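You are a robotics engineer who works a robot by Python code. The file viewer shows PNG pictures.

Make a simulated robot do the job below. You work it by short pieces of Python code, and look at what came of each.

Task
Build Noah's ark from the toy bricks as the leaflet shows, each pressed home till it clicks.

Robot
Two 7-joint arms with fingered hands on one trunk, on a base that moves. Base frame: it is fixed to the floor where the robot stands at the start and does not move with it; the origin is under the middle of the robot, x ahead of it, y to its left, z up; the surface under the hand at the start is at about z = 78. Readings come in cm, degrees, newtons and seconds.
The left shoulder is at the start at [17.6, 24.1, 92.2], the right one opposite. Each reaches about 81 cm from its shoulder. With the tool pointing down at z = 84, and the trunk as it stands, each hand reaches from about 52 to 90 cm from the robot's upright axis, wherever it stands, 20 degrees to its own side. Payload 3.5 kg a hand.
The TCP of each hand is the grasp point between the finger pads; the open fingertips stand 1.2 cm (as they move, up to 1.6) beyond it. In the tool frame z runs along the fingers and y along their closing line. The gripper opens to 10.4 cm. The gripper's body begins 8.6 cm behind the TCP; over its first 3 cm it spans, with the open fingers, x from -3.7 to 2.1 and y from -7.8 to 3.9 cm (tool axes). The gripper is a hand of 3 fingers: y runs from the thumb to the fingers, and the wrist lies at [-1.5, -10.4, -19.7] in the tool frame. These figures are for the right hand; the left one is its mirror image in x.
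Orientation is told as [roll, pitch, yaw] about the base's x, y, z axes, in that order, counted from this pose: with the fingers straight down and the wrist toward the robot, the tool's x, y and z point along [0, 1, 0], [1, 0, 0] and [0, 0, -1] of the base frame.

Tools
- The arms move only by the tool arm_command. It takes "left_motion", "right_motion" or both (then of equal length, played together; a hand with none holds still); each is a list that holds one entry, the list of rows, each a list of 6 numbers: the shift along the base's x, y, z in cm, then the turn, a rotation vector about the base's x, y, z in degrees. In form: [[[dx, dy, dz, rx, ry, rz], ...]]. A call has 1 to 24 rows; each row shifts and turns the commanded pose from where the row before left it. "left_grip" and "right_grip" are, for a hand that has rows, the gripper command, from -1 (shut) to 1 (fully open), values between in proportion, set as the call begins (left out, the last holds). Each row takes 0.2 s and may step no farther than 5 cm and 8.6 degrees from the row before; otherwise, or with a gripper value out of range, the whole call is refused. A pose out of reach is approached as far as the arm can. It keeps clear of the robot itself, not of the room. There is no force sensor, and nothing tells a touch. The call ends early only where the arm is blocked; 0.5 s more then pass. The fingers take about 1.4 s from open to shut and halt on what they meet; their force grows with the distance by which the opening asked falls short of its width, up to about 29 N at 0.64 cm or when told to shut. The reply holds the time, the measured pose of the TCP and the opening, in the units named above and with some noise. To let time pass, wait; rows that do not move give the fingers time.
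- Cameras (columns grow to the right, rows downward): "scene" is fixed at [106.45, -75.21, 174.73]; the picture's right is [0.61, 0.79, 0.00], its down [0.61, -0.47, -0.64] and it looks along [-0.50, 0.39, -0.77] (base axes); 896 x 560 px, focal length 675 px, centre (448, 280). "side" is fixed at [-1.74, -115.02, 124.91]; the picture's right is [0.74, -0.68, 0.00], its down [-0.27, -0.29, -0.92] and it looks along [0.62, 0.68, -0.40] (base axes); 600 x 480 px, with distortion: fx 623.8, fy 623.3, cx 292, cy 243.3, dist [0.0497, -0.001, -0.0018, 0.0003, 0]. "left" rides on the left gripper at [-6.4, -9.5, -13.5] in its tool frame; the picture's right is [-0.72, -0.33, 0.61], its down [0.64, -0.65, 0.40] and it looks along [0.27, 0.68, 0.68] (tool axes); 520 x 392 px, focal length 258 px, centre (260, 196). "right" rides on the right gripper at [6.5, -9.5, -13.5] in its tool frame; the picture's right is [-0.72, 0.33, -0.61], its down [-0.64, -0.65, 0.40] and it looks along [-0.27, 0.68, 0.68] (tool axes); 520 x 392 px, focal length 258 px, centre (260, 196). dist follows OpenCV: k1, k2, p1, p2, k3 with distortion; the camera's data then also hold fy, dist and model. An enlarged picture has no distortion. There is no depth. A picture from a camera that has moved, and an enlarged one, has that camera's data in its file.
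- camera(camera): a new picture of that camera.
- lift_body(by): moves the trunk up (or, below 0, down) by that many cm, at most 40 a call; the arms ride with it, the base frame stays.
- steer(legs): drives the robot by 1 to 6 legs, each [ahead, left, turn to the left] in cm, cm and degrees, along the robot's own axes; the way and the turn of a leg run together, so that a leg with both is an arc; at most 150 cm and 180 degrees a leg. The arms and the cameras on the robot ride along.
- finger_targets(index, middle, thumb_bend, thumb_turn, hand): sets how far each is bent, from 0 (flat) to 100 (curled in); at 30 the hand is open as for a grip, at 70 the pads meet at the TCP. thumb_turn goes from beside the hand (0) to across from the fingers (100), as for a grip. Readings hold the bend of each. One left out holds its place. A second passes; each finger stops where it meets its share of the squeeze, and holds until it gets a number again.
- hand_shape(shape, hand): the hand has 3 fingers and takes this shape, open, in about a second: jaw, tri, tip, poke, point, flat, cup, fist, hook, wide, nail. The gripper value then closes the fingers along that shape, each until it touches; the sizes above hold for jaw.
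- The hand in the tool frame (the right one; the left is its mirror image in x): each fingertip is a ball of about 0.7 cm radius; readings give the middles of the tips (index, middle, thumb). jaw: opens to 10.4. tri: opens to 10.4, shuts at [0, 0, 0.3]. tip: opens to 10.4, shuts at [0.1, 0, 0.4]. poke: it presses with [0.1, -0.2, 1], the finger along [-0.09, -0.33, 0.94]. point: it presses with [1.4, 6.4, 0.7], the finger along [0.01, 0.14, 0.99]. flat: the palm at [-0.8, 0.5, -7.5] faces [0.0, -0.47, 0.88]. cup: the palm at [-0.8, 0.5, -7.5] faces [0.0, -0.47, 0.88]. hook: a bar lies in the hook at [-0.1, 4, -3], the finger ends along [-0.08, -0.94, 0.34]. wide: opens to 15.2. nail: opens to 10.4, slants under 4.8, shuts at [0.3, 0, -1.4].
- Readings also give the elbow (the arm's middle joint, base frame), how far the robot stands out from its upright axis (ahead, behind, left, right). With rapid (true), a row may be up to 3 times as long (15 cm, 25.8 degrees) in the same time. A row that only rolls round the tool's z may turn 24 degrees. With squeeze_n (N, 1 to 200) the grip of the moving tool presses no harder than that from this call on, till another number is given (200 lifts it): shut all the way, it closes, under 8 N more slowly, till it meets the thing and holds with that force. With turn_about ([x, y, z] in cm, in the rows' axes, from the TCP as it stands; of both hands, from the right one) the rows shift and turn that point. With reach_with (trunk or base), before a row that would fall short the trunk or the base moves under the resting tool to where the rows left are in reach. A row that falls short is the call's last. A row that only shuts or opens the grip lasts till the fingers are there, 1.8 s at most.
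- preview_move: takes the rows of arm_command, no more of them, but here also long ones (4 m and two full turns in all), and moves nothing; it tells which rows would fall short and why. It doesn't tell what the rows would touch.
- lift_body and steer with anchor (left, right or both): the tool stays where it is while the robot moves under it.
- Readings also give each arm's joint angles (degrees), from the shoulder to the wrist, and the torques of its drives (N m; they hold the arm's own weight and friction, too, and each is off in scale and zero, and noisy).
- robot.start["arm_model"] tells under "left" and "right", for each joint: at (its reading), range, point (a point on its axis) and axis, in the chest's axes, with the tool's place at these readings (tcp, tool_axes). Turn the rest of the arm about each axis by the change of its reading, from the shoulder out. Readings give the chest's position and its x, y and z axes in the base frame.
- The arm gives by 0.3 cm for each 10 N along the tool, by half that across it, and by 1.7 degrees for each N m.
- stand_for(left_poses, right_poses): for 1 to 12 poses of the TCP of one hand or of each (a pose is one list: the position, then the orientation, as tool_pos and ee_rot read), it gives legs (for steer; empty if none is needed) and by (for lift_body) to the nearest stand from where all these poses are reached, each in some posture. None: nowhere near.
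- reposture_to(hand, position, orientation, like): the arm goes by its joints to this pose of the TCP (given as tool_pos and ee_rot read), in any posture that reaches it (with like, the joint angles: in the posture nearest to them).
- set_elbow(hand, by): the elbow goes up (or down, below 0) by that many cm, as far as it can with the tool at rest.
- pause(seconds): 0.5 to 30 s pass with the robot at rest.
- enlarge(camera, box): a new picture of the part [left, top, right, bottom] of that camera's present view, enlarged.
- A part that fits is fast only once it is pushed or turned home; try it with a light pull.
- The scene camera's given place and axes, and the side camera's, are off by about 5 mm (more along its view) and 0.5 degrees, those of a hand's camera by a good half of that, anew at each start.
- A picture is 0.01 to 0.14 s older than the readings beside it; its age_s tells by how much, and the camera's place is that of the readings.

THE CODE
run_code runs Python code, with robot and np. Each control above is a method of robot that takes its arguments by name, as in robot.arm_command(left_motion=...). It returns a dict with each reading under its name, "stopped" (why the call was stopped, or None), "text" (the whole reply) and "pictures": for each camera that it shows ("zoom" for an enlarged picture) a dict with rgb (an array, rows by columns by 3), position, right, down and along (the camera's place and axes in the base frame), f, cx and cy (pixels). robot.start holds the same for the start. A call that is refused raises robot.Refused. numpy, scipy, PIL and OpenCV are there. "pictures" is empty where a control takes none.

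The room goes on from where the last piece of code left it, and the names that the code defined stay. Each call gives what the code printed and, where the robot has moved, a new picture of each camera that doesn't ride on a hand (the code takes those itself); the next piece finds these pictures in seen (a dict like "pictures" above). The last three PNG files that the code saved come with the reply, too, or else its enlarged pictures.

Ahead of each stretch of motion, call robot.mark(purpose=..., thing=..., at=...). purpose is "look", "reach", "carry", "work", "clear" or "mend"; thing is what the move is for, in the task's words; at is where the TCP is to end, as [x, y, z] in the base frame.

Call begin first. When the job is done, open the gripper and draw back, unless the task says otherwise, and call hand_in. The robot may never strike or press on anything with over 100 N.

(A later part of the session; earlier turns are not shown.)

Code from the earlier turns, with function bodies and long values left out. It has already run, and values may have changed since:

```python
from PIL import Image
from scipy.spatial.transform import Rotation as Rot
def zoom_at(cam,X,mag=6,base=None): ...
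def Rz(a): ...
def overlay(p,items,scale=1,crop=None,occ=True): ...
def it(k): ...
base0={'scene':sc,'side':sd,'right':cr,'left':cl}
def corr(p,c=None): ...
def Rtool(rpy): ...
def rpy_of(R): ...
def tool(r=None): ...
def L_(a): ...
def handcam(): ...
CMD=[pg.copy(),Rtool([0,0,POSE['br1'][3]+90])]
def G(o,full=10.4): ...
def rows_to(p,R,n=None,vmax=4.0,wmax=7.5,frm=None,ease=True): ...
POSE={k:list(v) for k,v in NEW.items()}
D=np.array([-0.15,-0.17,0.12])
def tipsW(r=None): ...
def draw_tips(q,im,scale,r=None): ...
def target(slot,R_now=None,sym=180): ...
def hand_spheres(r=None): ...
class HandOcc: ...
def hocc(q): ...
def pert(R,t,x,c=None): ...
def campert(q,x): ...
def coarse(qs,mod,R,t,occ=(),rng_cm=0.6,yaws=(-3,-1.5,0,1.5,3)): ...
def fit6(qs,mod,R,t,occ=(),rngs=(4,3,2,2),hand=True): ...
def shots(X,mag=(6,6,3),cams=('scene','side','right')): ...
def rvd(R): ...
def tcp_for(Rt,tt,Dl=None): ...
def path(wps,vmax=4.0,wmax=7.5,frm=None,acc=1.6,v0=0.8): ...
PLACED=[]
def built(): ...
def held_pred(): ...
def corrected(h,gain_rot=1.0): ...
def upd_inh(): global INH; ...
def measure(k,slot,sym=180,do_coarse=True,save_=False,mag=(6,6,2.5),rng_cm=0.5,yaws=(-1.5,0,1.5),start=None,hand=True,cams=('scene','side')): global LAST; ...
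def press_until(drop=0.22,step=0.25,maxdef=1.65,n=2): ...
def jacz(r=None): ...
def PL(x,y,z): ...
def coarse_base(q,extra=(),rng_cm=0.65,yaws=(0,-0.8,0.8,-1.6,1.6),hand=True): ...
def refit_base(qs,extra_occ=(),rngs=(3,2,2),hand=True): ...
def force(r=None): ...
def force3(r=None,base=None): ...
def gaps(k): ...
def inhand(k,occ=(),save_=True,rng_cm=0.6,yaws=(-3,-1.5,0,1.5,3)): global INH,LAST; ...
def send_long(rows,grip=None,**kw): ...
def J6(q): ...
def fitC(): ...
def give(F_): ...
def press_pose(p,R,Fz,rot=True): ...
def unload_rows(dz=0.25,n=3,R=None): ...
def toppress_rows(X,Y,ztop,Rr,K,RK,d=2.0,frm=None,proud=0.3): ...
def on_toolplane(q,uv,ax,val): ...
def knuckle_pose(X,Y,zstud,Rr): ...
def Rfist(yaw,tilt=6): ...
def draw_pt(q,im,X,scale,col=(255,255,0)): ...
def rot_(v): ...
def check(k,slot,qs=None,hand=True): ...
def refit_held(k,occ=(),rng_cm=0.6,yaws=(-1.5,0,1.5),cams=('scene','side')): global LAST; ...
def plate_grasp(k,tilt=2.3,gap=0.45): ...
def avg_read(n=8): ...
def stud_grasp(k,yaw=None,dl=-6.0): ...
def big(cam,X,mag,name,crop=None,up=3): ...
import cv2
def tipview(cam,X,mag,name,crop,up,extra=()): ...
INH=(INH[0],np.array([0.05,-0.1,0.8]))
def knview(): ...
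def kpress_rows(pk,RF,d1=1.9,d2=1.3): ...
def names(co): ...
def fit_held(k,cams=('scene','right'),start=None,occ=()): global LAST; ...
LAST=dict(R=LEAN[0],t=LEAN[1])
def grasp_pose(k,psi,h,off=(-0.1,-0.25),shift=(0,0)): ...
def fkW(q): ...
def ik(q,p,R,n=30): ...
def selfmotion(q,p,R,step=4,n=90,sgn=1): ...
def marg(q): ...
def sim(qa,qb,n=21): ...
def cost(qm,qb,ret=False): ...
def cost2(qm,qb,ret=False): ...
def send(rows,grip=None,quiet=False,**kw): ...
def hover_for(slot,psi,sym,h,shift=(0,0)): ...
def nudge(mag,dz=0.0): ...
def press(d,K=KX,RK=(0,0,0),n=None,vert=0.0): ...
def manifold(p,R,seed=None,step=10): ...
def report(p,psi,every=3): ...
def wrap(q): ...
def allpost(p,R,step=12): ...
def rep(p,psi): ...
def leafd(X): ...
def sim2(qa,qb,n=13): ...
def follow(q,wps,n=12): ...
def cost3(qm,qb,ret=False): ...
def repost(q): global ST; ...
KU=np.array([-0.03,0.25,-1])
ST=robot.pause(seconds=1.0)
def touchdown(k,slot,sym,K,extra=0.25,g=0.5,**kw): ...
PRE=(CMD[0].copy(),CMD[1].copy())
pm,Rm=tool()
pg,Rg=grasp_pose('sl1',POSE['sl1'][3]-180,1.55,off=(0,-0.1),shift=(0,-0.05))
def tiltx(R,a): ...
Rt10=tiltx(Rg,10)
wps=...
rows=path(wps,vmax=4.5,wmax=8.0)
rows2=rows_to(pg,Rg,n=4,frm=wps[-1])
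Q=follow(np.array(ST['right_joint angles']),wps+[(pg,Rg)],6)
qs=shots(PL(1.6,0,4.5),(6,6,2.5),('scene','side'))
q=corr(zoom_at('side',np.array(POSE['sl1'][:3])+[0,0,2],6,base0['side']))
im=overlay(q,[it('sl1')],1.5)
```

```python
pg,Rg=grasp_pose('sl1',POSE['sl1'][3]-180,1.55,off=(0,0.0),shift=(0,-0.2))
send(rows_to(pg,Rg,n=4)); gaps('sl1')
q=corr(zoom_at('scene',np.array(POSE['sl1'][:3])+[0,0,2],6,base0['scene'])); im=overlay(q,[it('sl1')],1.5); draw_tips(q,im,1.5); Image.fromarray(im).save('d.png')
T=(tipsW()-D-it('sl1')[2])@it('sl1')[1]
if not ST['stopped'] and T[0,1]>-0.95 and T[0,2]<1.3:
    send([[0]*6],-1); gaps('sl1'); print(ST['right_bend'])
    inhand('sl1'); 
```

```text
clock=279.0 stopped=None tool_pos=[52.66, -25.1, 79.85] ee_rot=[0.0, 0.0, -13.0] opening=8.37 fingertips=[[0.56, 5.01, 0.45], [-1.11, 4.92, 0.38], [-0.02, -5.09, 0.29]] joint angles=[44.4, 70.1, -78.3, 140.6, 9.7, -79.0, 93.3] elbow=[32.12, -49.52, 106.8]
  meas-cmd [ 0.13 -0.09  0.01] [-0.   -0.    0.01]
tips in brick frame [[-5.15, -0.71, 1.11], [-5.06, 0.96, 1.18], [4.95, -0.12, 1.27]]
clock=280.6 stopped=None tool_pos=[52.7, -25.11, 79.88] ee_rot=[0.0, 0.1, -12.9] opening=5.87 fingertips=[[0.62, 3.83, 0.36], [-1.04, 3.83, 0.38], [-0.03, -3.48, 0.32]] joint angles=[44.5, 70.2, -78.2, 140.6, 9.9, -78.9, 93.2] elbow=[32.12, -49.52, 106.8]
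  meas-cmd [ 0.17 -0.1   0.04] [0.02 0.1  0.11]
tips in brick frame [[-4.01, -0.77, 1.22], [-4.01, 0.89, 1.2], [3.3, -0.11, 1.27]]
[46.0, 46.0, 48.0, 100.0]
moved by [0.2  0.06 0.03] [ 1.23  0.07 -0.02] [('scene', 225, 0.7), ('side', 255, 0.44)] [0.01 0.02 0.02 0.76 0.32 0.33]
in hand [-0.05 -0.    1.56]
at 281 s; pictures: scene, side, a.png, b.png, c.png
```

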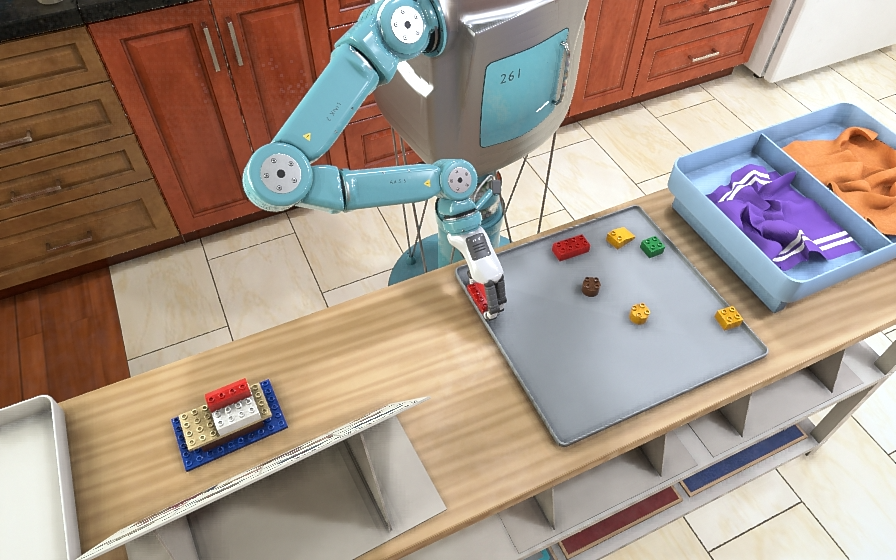

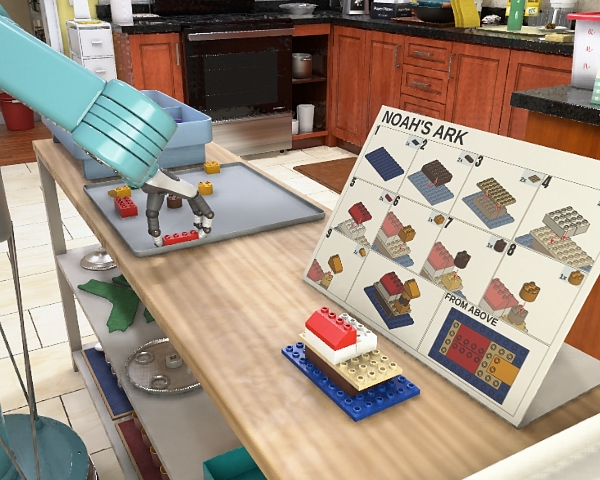

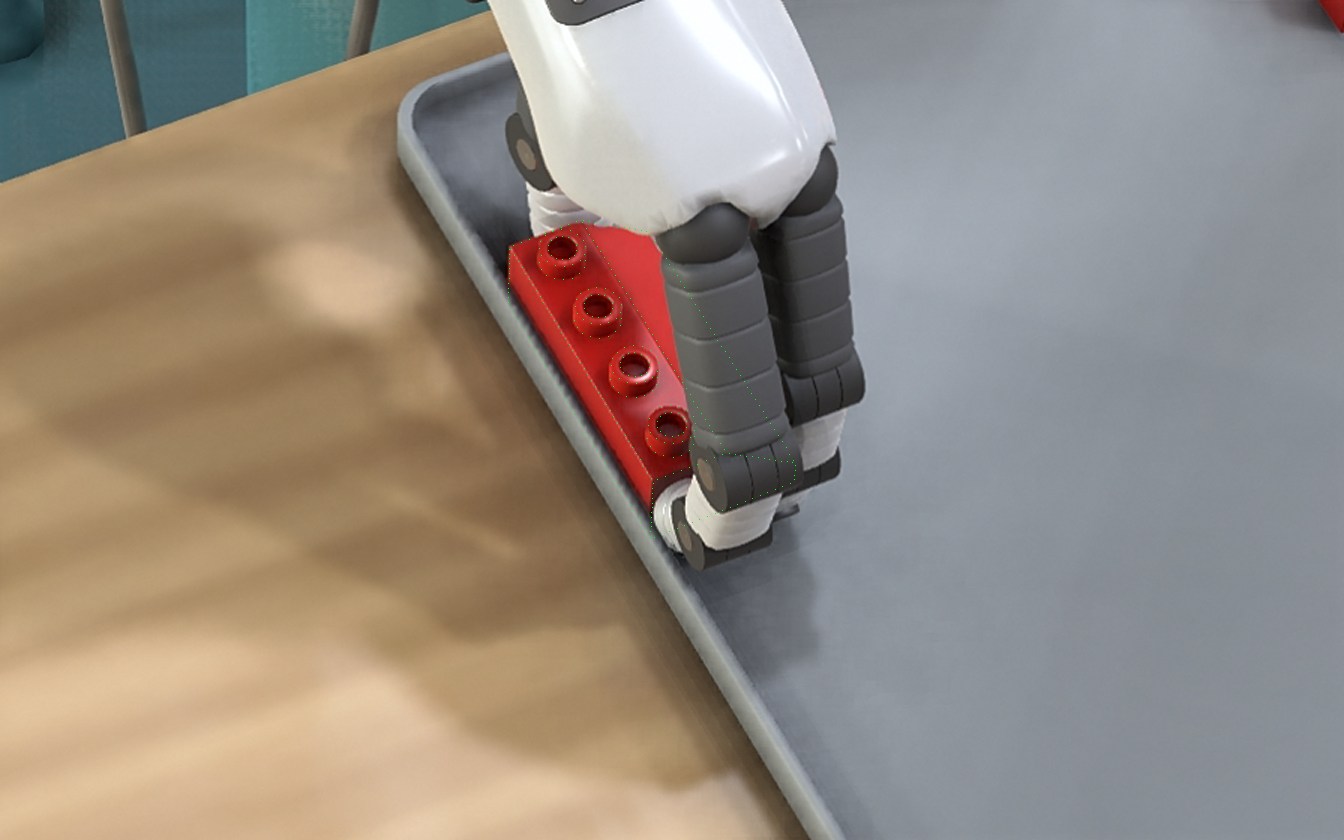

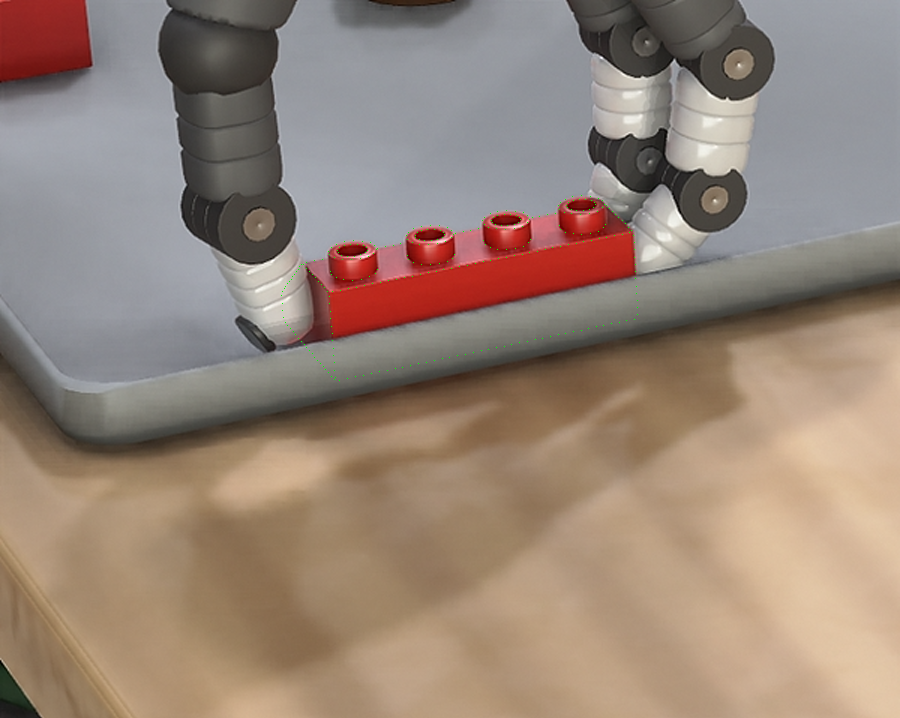

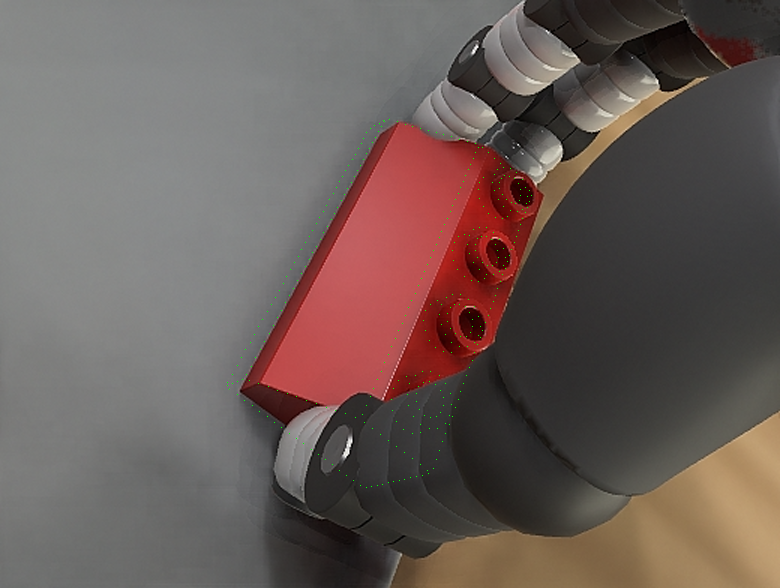

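```python
ph,Rh=hover_for('slF',-100,360,1.1,shift=(0.25,-0.85)); print(ph,rpy_of(Rh))
w0=(CMD[0]+[0.1,0.35,0.9],tiltx(CMD[1],2))
rows=[[0]*6]+rows_to(w0[0],w0[1],n=2,ease=False)
rows+=path([(CMD[0]+[0.5,0.3,4.2],tiltx(CMD[1],12)),((51,-46,89),tiltx(Rtool([0,0,-50]),5)),(ph+[0.5,1.5,5],Rh),(ph,Rh)],vmax=4.5,wmax=8.0,frm=w0,v0=1.2)
r=robot.preview_move(right_motion=[rows[:24]]); print(len(rows),r['text'])
if 'every row' in r['text']:
    robot.mark(purpose='carry',thing='red slope',at=L_(ph))
    send(rows); t0=np.array(ST['right_joint torques'])
    R,t,Rt,tt=measure('sl1','slF',sym=360,save_=True); upd_inh(); print(np.round(INH[1],2)); print(give([0,0,30]))
```

```text
[ 49.59262082 -70.75056589  85.67454568] [  -1.18724546   -0.24182711 -100.37911746]
19 every row is in reach
right fingertips at the last pose, as now bent (base frame): [[49.6, -74.7, 85.3], [47.9, -74.4, 85.3], [50.3, -67.4, 85.4]]
clock=284.9 stopped=None tool_pos=[49.52, -70.66, 85.58] ee_rot=[-1.3, -0.5, -100.0] opening=5.21 fingertips=[[0.64, 3.7, 0.45], [-1.04, 3.83, 0.38], [-0.1, -3.39, 0.23]] joint angles=[51.5, 92.6, -67.8, 81.9, 55.8, -70.9, 103.7] elbow=[25.84, -52.06, 116.83]
  meas-cmd [-0.07  0.09 -0.09] [-0.23  0.16  0.38]
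base moved [ 0.   -0.    0.   -0.01] 0.26 | held-seat [-0.031 -0.467  1.113] turn [2.08 0.01 0.97] [('scene', 302, 0.38), ('side', 255, 0.6)] sd [0.19 0.33 0.16]
[-0.34  0.35  1.46]
(array([ 0.03356516, -0.87651756,  1.0935578 ]), array([-1.13707253, -0.97442905, -0.65601682]))
at 285 s; pictures: scene, side, a.png, b.png
```

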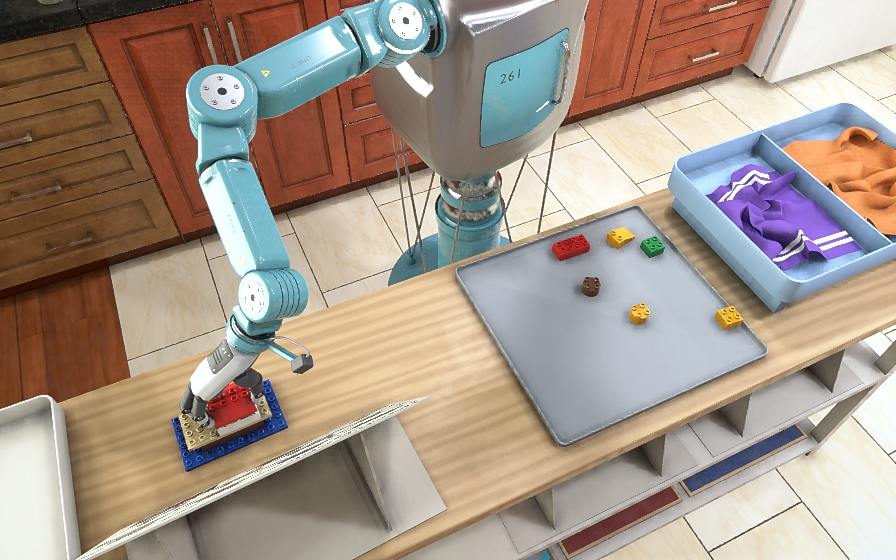

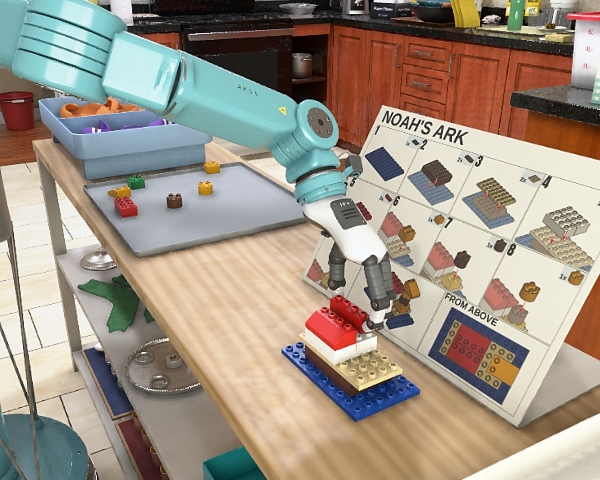

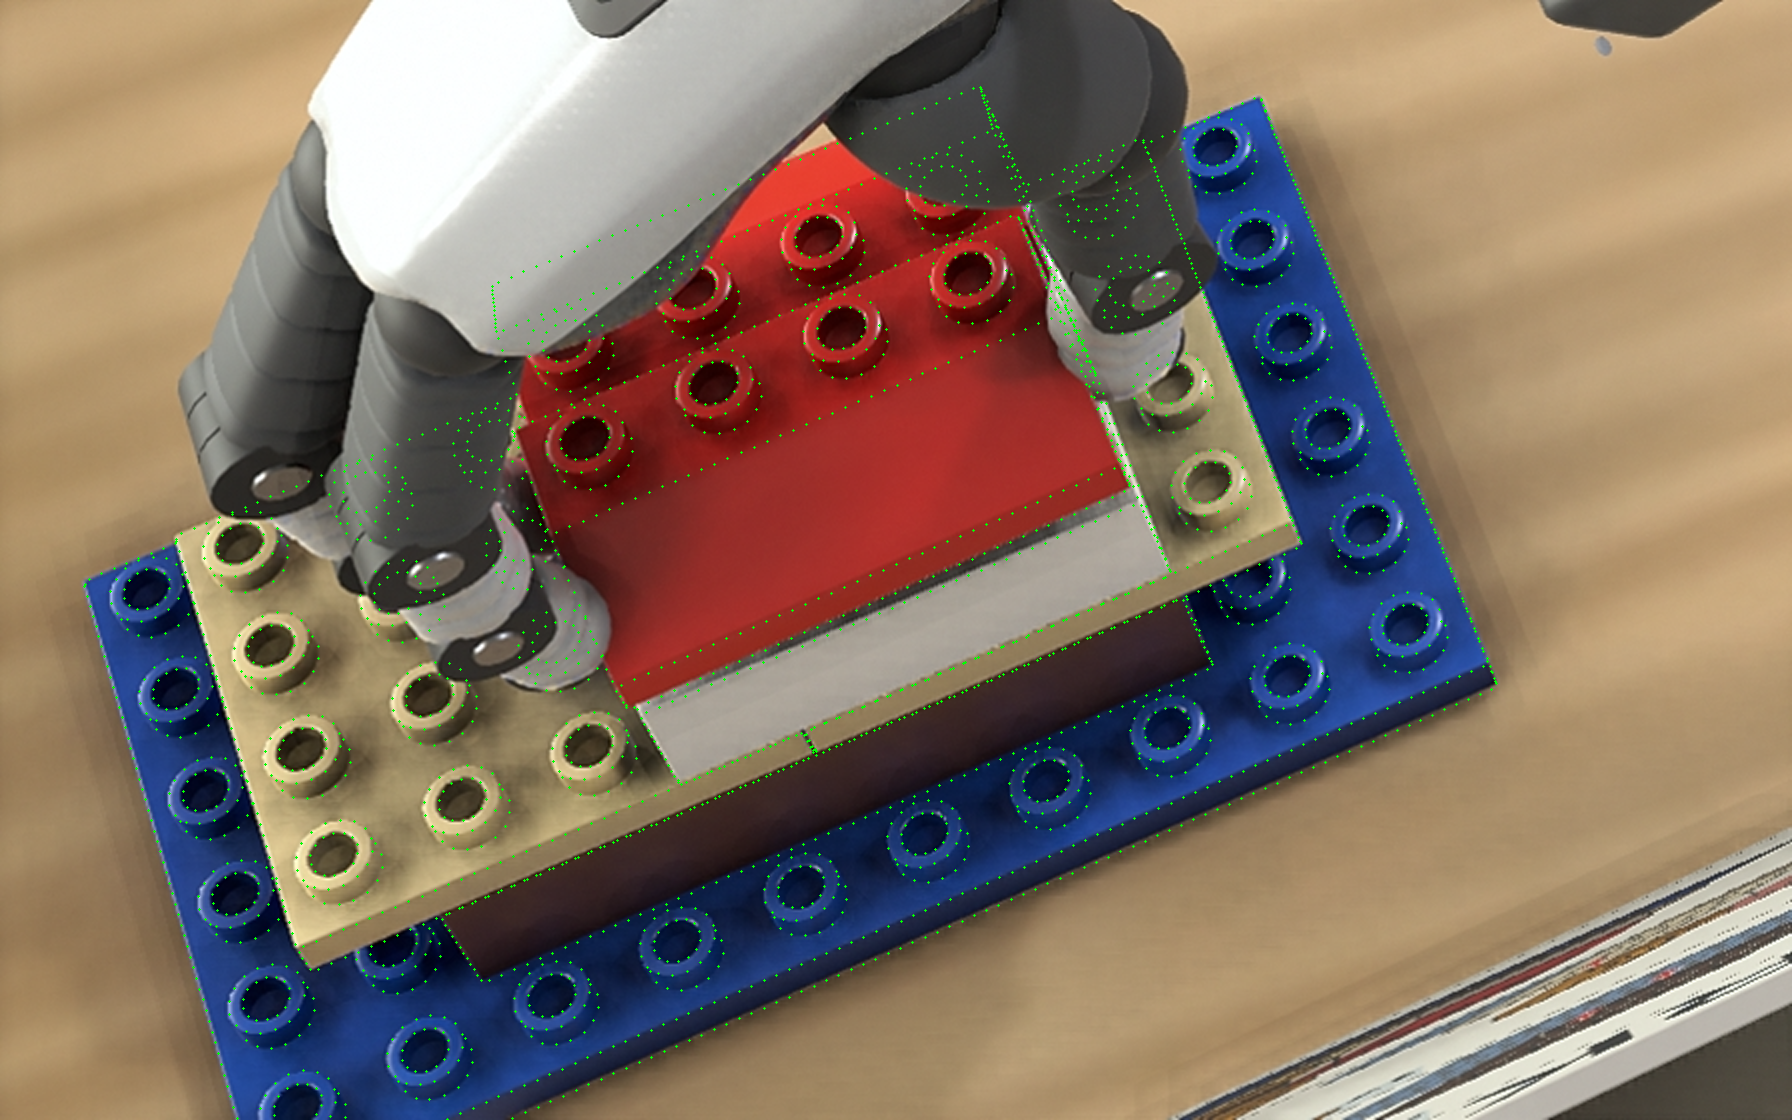

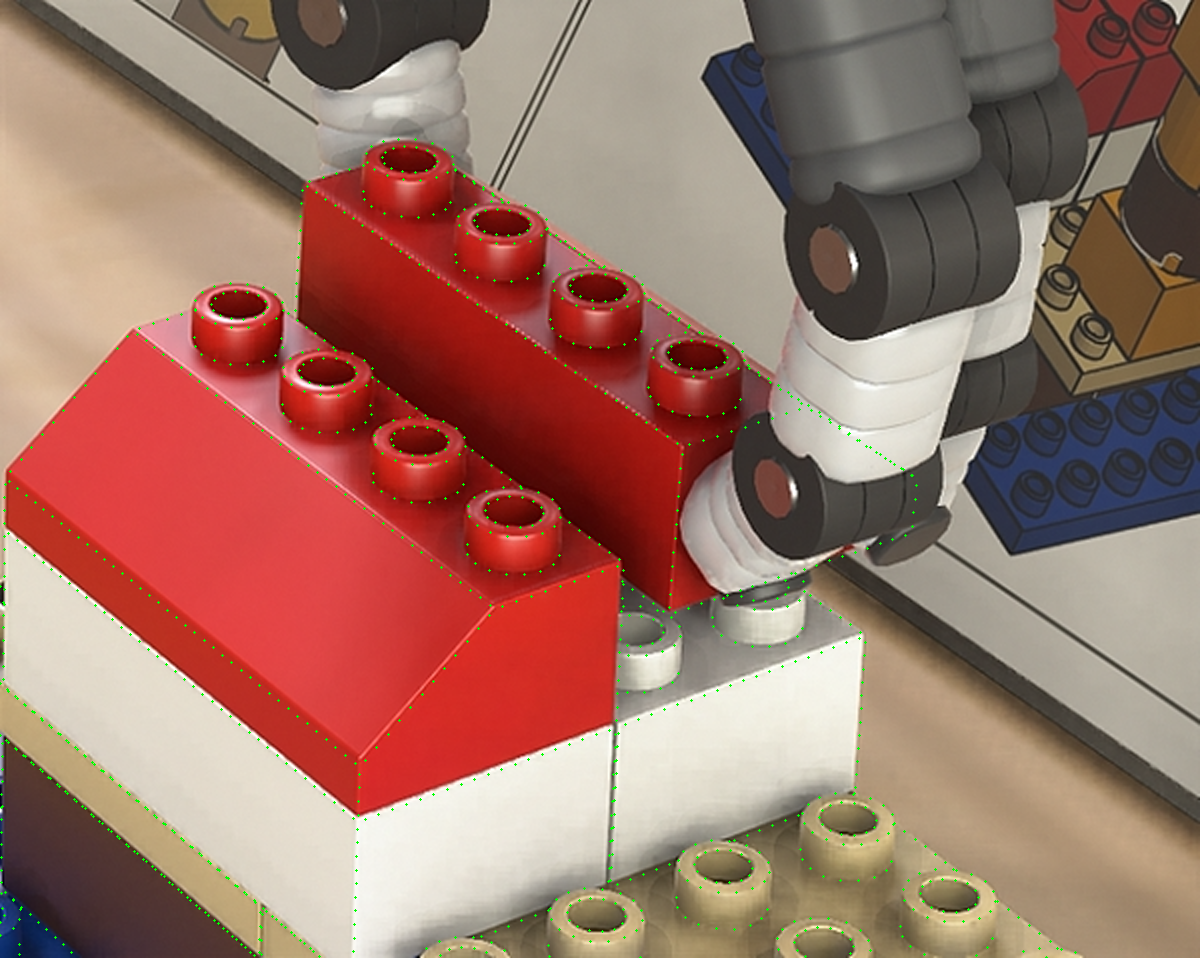

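```python
Rp=Rz(POSE['base'][3])
p_,R_=corrected(0.62); e=tool()[0]-CMD[0]
p_=p_+0.3*e+Rp@np.array([0,-0.06,0])
send(rows_to(p_,R_,n=3)); t0=np.array(ST['right_joint torques'])
R,t,Rt,tt=measure('sl1','slF',sym=360,save_=True); upd_inh(); print(np.round(INH[1],2))
if np.linalg.norm((t-tt)[:2])<0.2 and np.linalg.norm(rvd(R@Rt.T))<1.2: touchdown('sl1','slF',360,KU)
```

```text
clock=285.9 stopped=None tool_pos=[49.29, -70.57, 85.14] ee_rot=[0.6, -0.3, -101.2] opening=5.17 fingertips=[[0.64, 3.7, 0.45], [-1.04, 3.83, 0.38], [-0.04, -3.36, 0.28]] joint angles=[50.7, 93.6, -68.8, 83.1, 55.9, -68.7, 107.1] elbow=[25.45, -51.97, 117.06]
  meas-cmd [ 0.17  0.05 -0.03] [-0.03  0.3   0.15]
base moved [-0.   -0.    0.    0.01] 0.27 | held-seat [ 0.028 -0.322  0.618] turn [ 0.37 -0.1  -0.74] [('scene', 290, 0.28), ('side', 234, 0.5)] sd [0.2  0.5  0.17]
[-0.29  0.35  1.5 ]
at 286 s; pictures: scene, side, a.png, b.png
```

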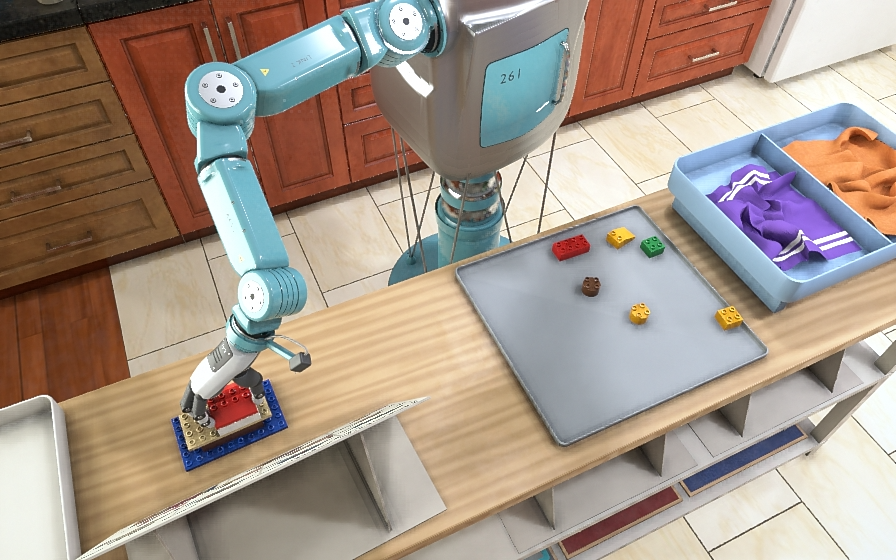

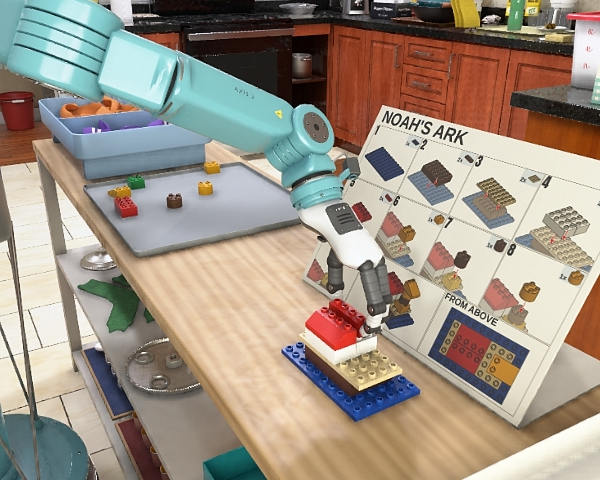

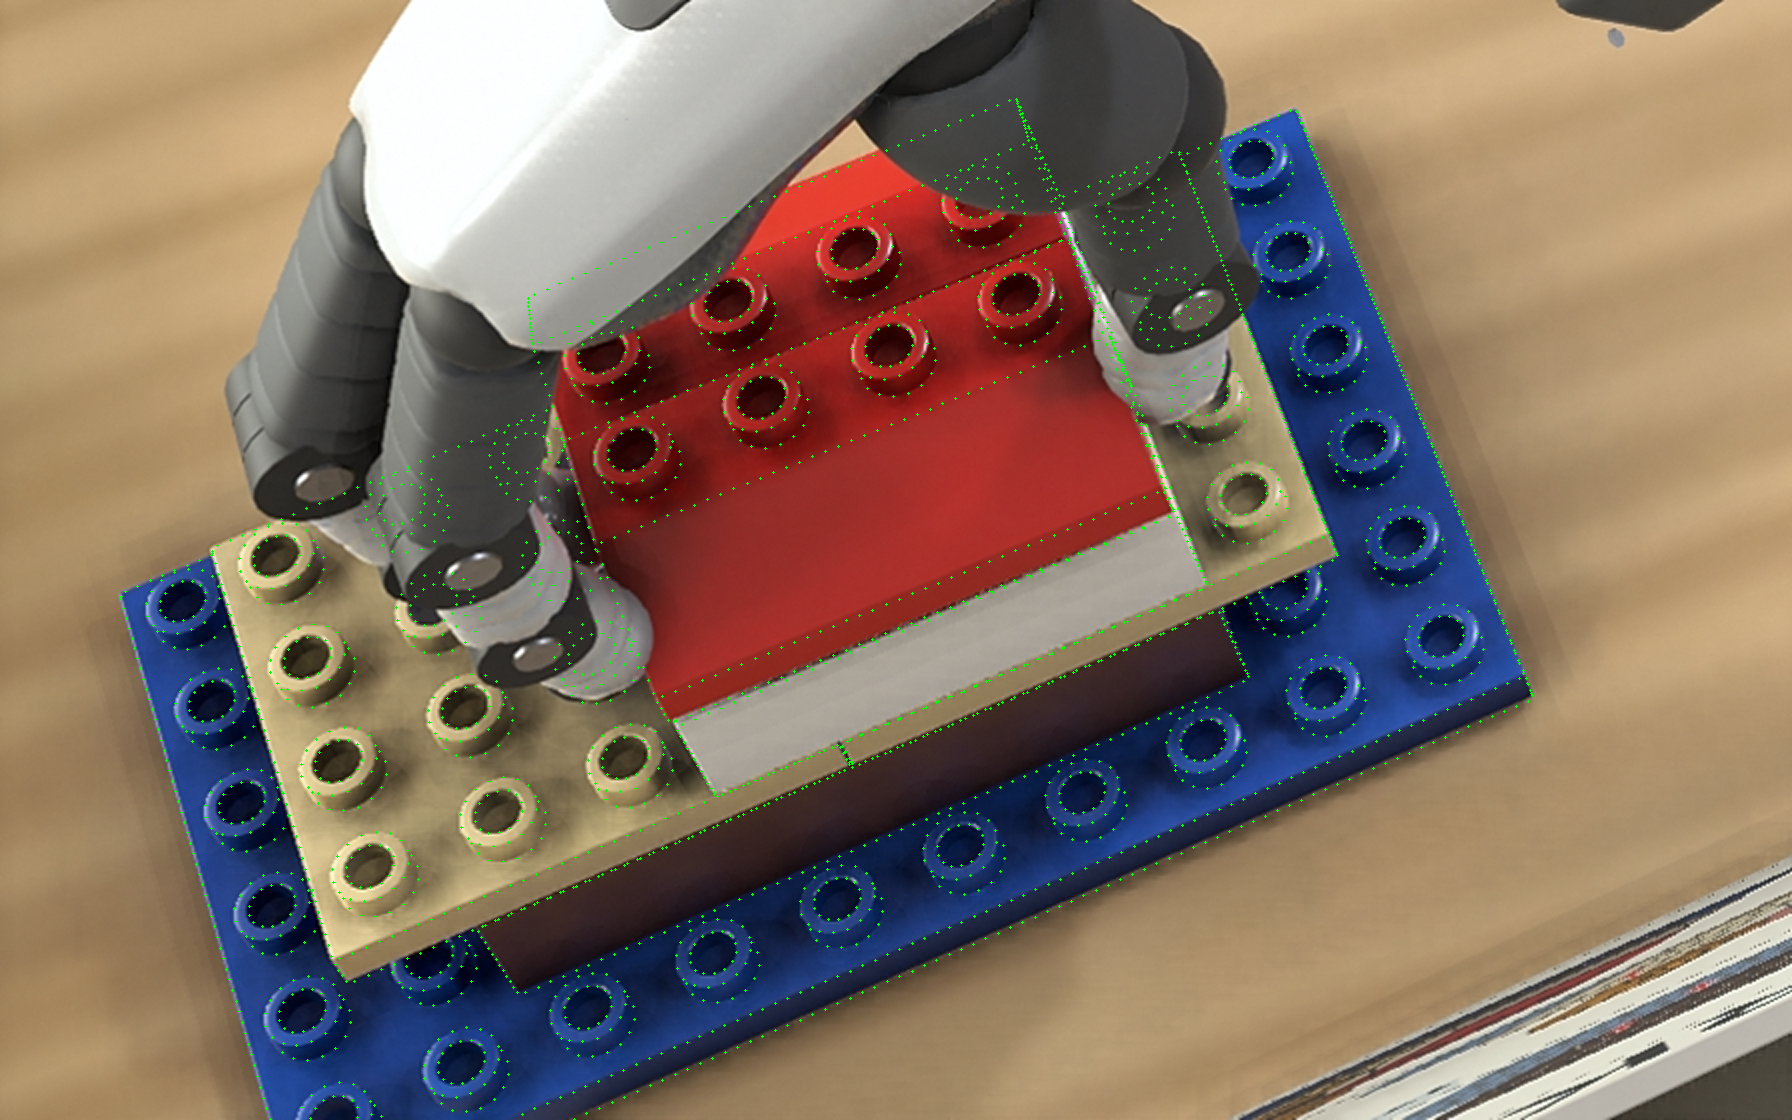

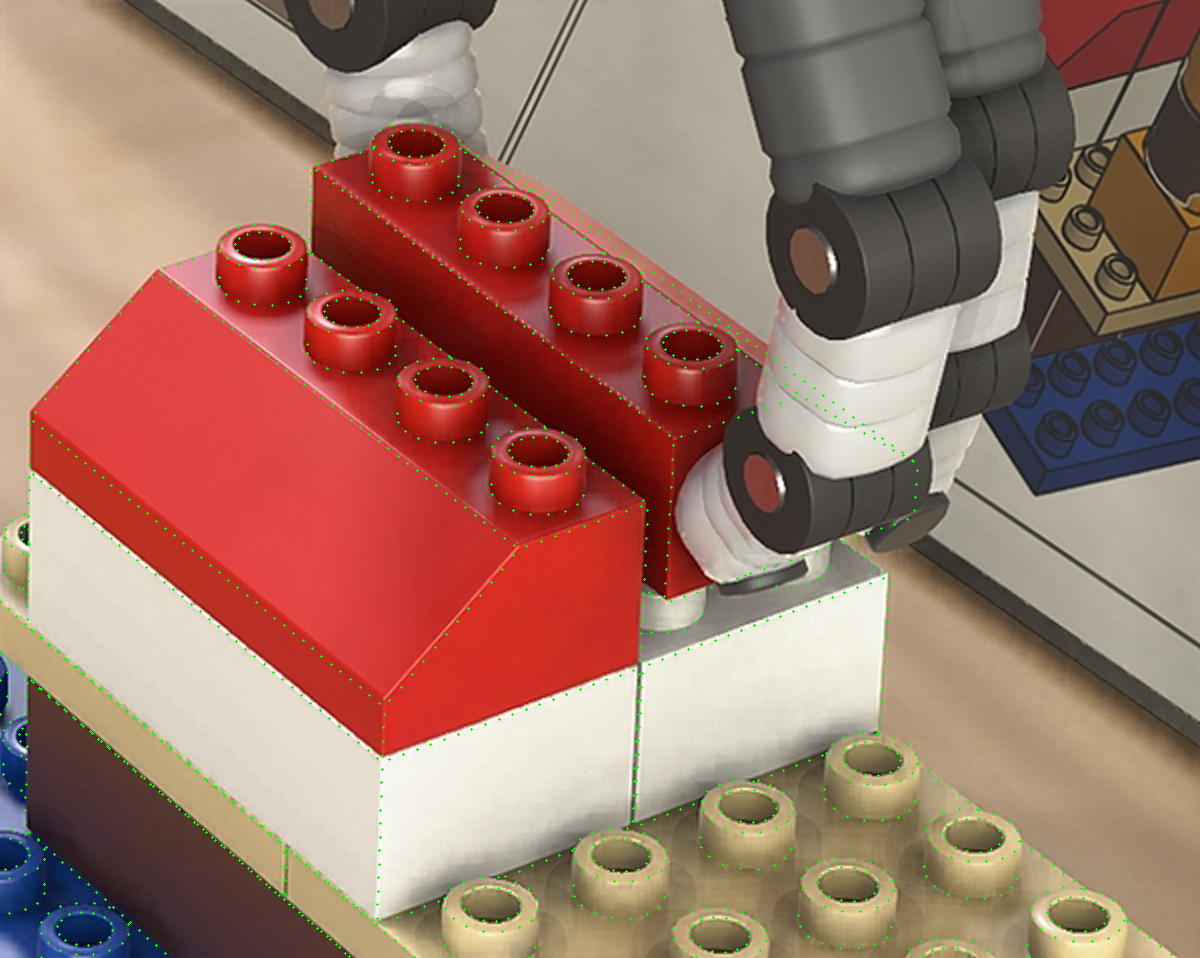

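```python
p_,R_=corrected(0.58,0.7)
send(rows_to(p_+Rp@np.array([0,-0.02,0]),R_,n=2,ease=False)); t0=np.array(ST['right_joint torques'])
R,t,Rt,tt=measure('sl1','slF',sym=360,save_=True); upd_inh(); print(np.round(INH[1],2))
if np.linalg.norm((t-tt)[:2])<0.2 and np.linalg.norm(rvd(R@Rt.T))<1.2: touchdown('sl1','slF',360,KU)
```

```text
clock=286.5 stopped=None tool_pos=[49.06, -70.48, 85.1] ee_rot=[1.2, -0.1, -101.1] opening=5.17 fingertips=[[0.64, 3.7, 0.45], [-1.04, 3.83, 0.38], [-0.04, -3.36, 0.28]] joint angles=[50.3, 94.5, -69.3, 84.0, 56.2, -67.4, 108.0] elbow=[24.87, -52.19, 117.04]
  meas-cmd [ 0.25  0.1  -0.03] [ 0.17 -0.08 -0.26]
base moved [-0.  0.  0. -0.] 0.26 | held-seat [ 0.012 -0.014  0.57 ] turn [ 0.38 -0.24 -0.78] [('scene', 315, 0.49), ('side', 231, 0.49)] sd [0.21 0.51 0.17]
[-0.37  0.41  1.5 ]
clock=287.6 stopped=None tool_pos=[49.02, -70.68, 84.9] ee_rot=[1.2, -0.1, -100.5] opening=5.17 fingertips=[[0.64, 3.7, 0.45], [-1.04, 3.83, 0.38], [0.03, -3.53, 0.34]] joint angles=[49.9, 94.5, -69.6, 83.8, 56.0, -66.4, 108.0] elbow=[25.23, -52.3, 117.03]
  meas-cmd [ 0.24 -0.15  0.24] [ 0.32  0.08 -0.05]
F [-0.2  0.6  4.5]
base moved [-0.02 -0.07  0.   -0.1 ] 0.34 | held-seat [-0.007  0.091  0.337] turn [ 1.66 -0.11 -0.04] [('scene', 333, 0.27), ('side', 252, 0.5)] sd [0.19 0.35 0.16]
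[-0.48  0.3   1.53]
at 288 s; pictures: scene, side, a.png, b.png
```

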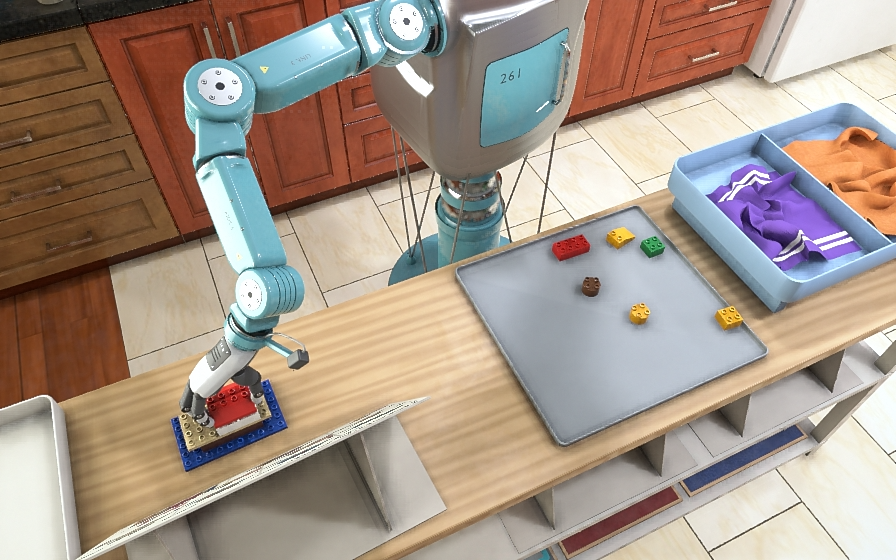

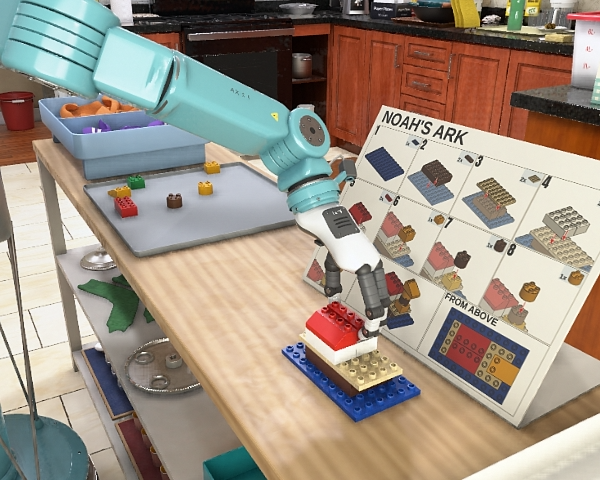

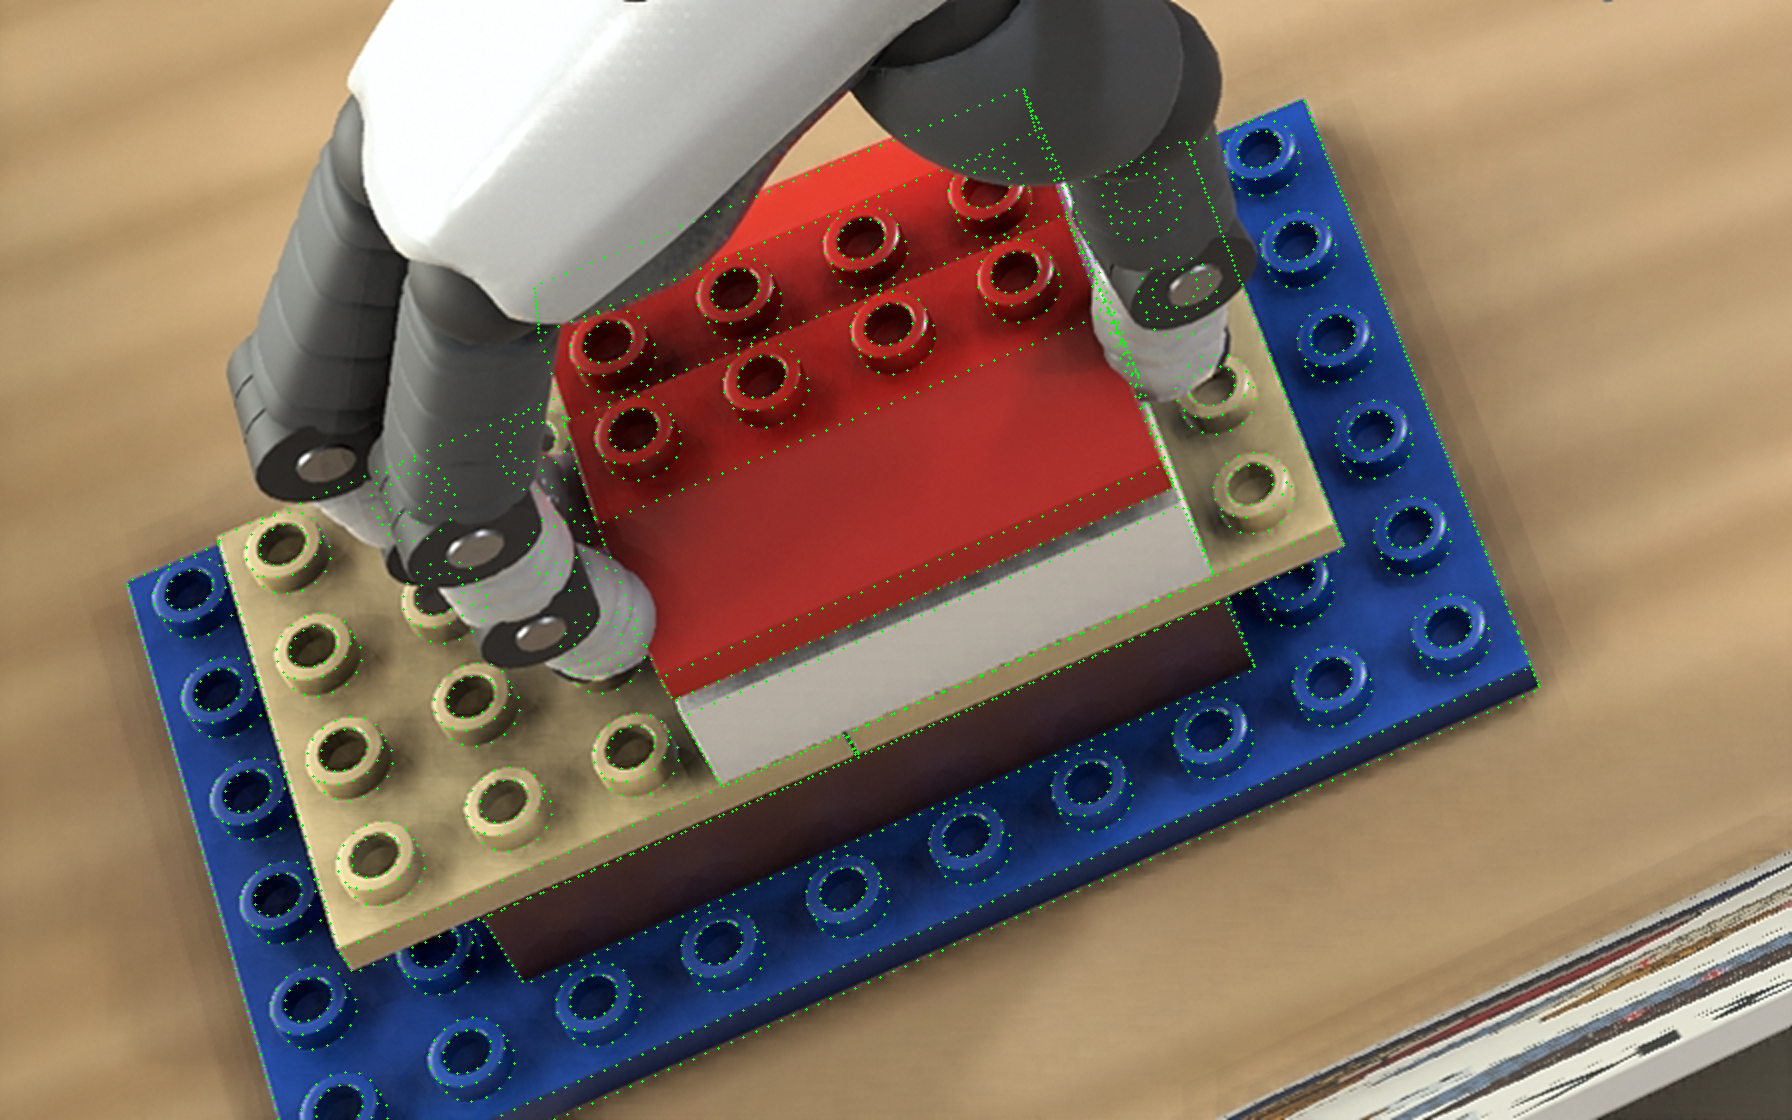

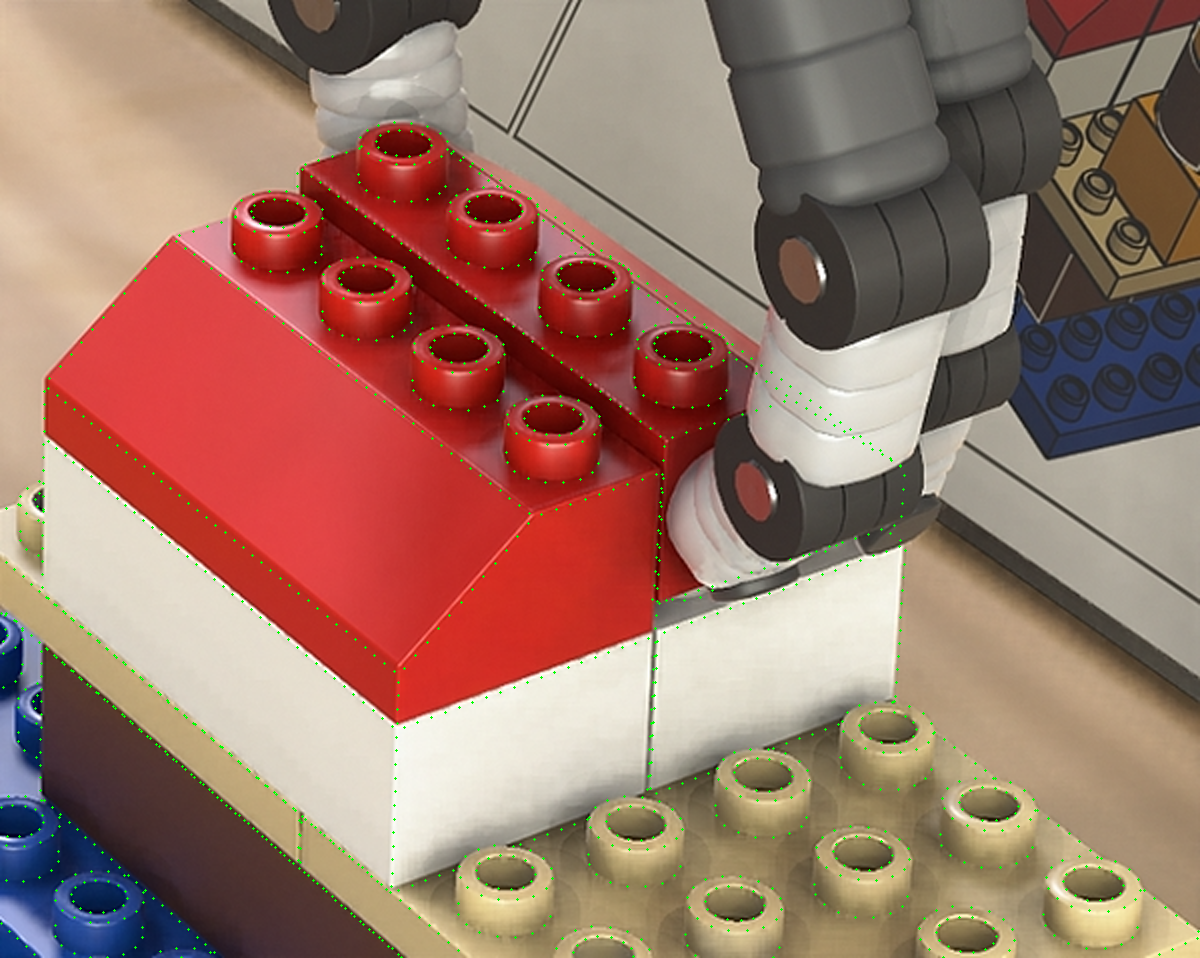

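```python
robot.mark(purpose='work',thing='red slope',at=L_(tool()[0]-[0,0,0.4]))
PRE=(CMD[0].copy(),CMD[1].copy())
press(1.5,(-0.02,0.2,-1),(0.5,0.4,0.2),vert=0.6)
R,t,Rt,tt=measure('sl1','slF',sym=360,save_=True,start=(LAST['Rt'],LAST['tt']+[0,0,0.1]),rng_cm=0.3); upd_inh(); print(np.round(INH[1],2))
```

```text
clock=288.7 stopped=None tool_pos=[48.87, -70.7, 84.21] ee_rot=[1.6, -0.5, -100.1] opening=5.18 fingertips=[[0.64, 3.7, 0.45], [-1.08, 3.7, 0.35], [0.03, -3.53, 0.34]] joint angles=[49.1, 93.6, -70.1, 82.7, 55.3, -64.9, 108.5] elbow=[25.33, -52.06, 116.86]
  meas-cmd [ 0.12 -0.47  1.65] [-0.89 -0.84  0.05]
F [-0.3  0.8 27.7]
base moved [ 0. -0.  0. -0.] 0.5 | held-seat [-0.003  0.026  0.005] turn [ 0.62  0.11 -0.  ] [('scene', 285, 0.36), ('side', 215, 0.55)] sd [0.23 0.61 0.18]
[-0.28  0.24  1.18]
at 289 s; pictures: scene, side, a.png, b.png
```

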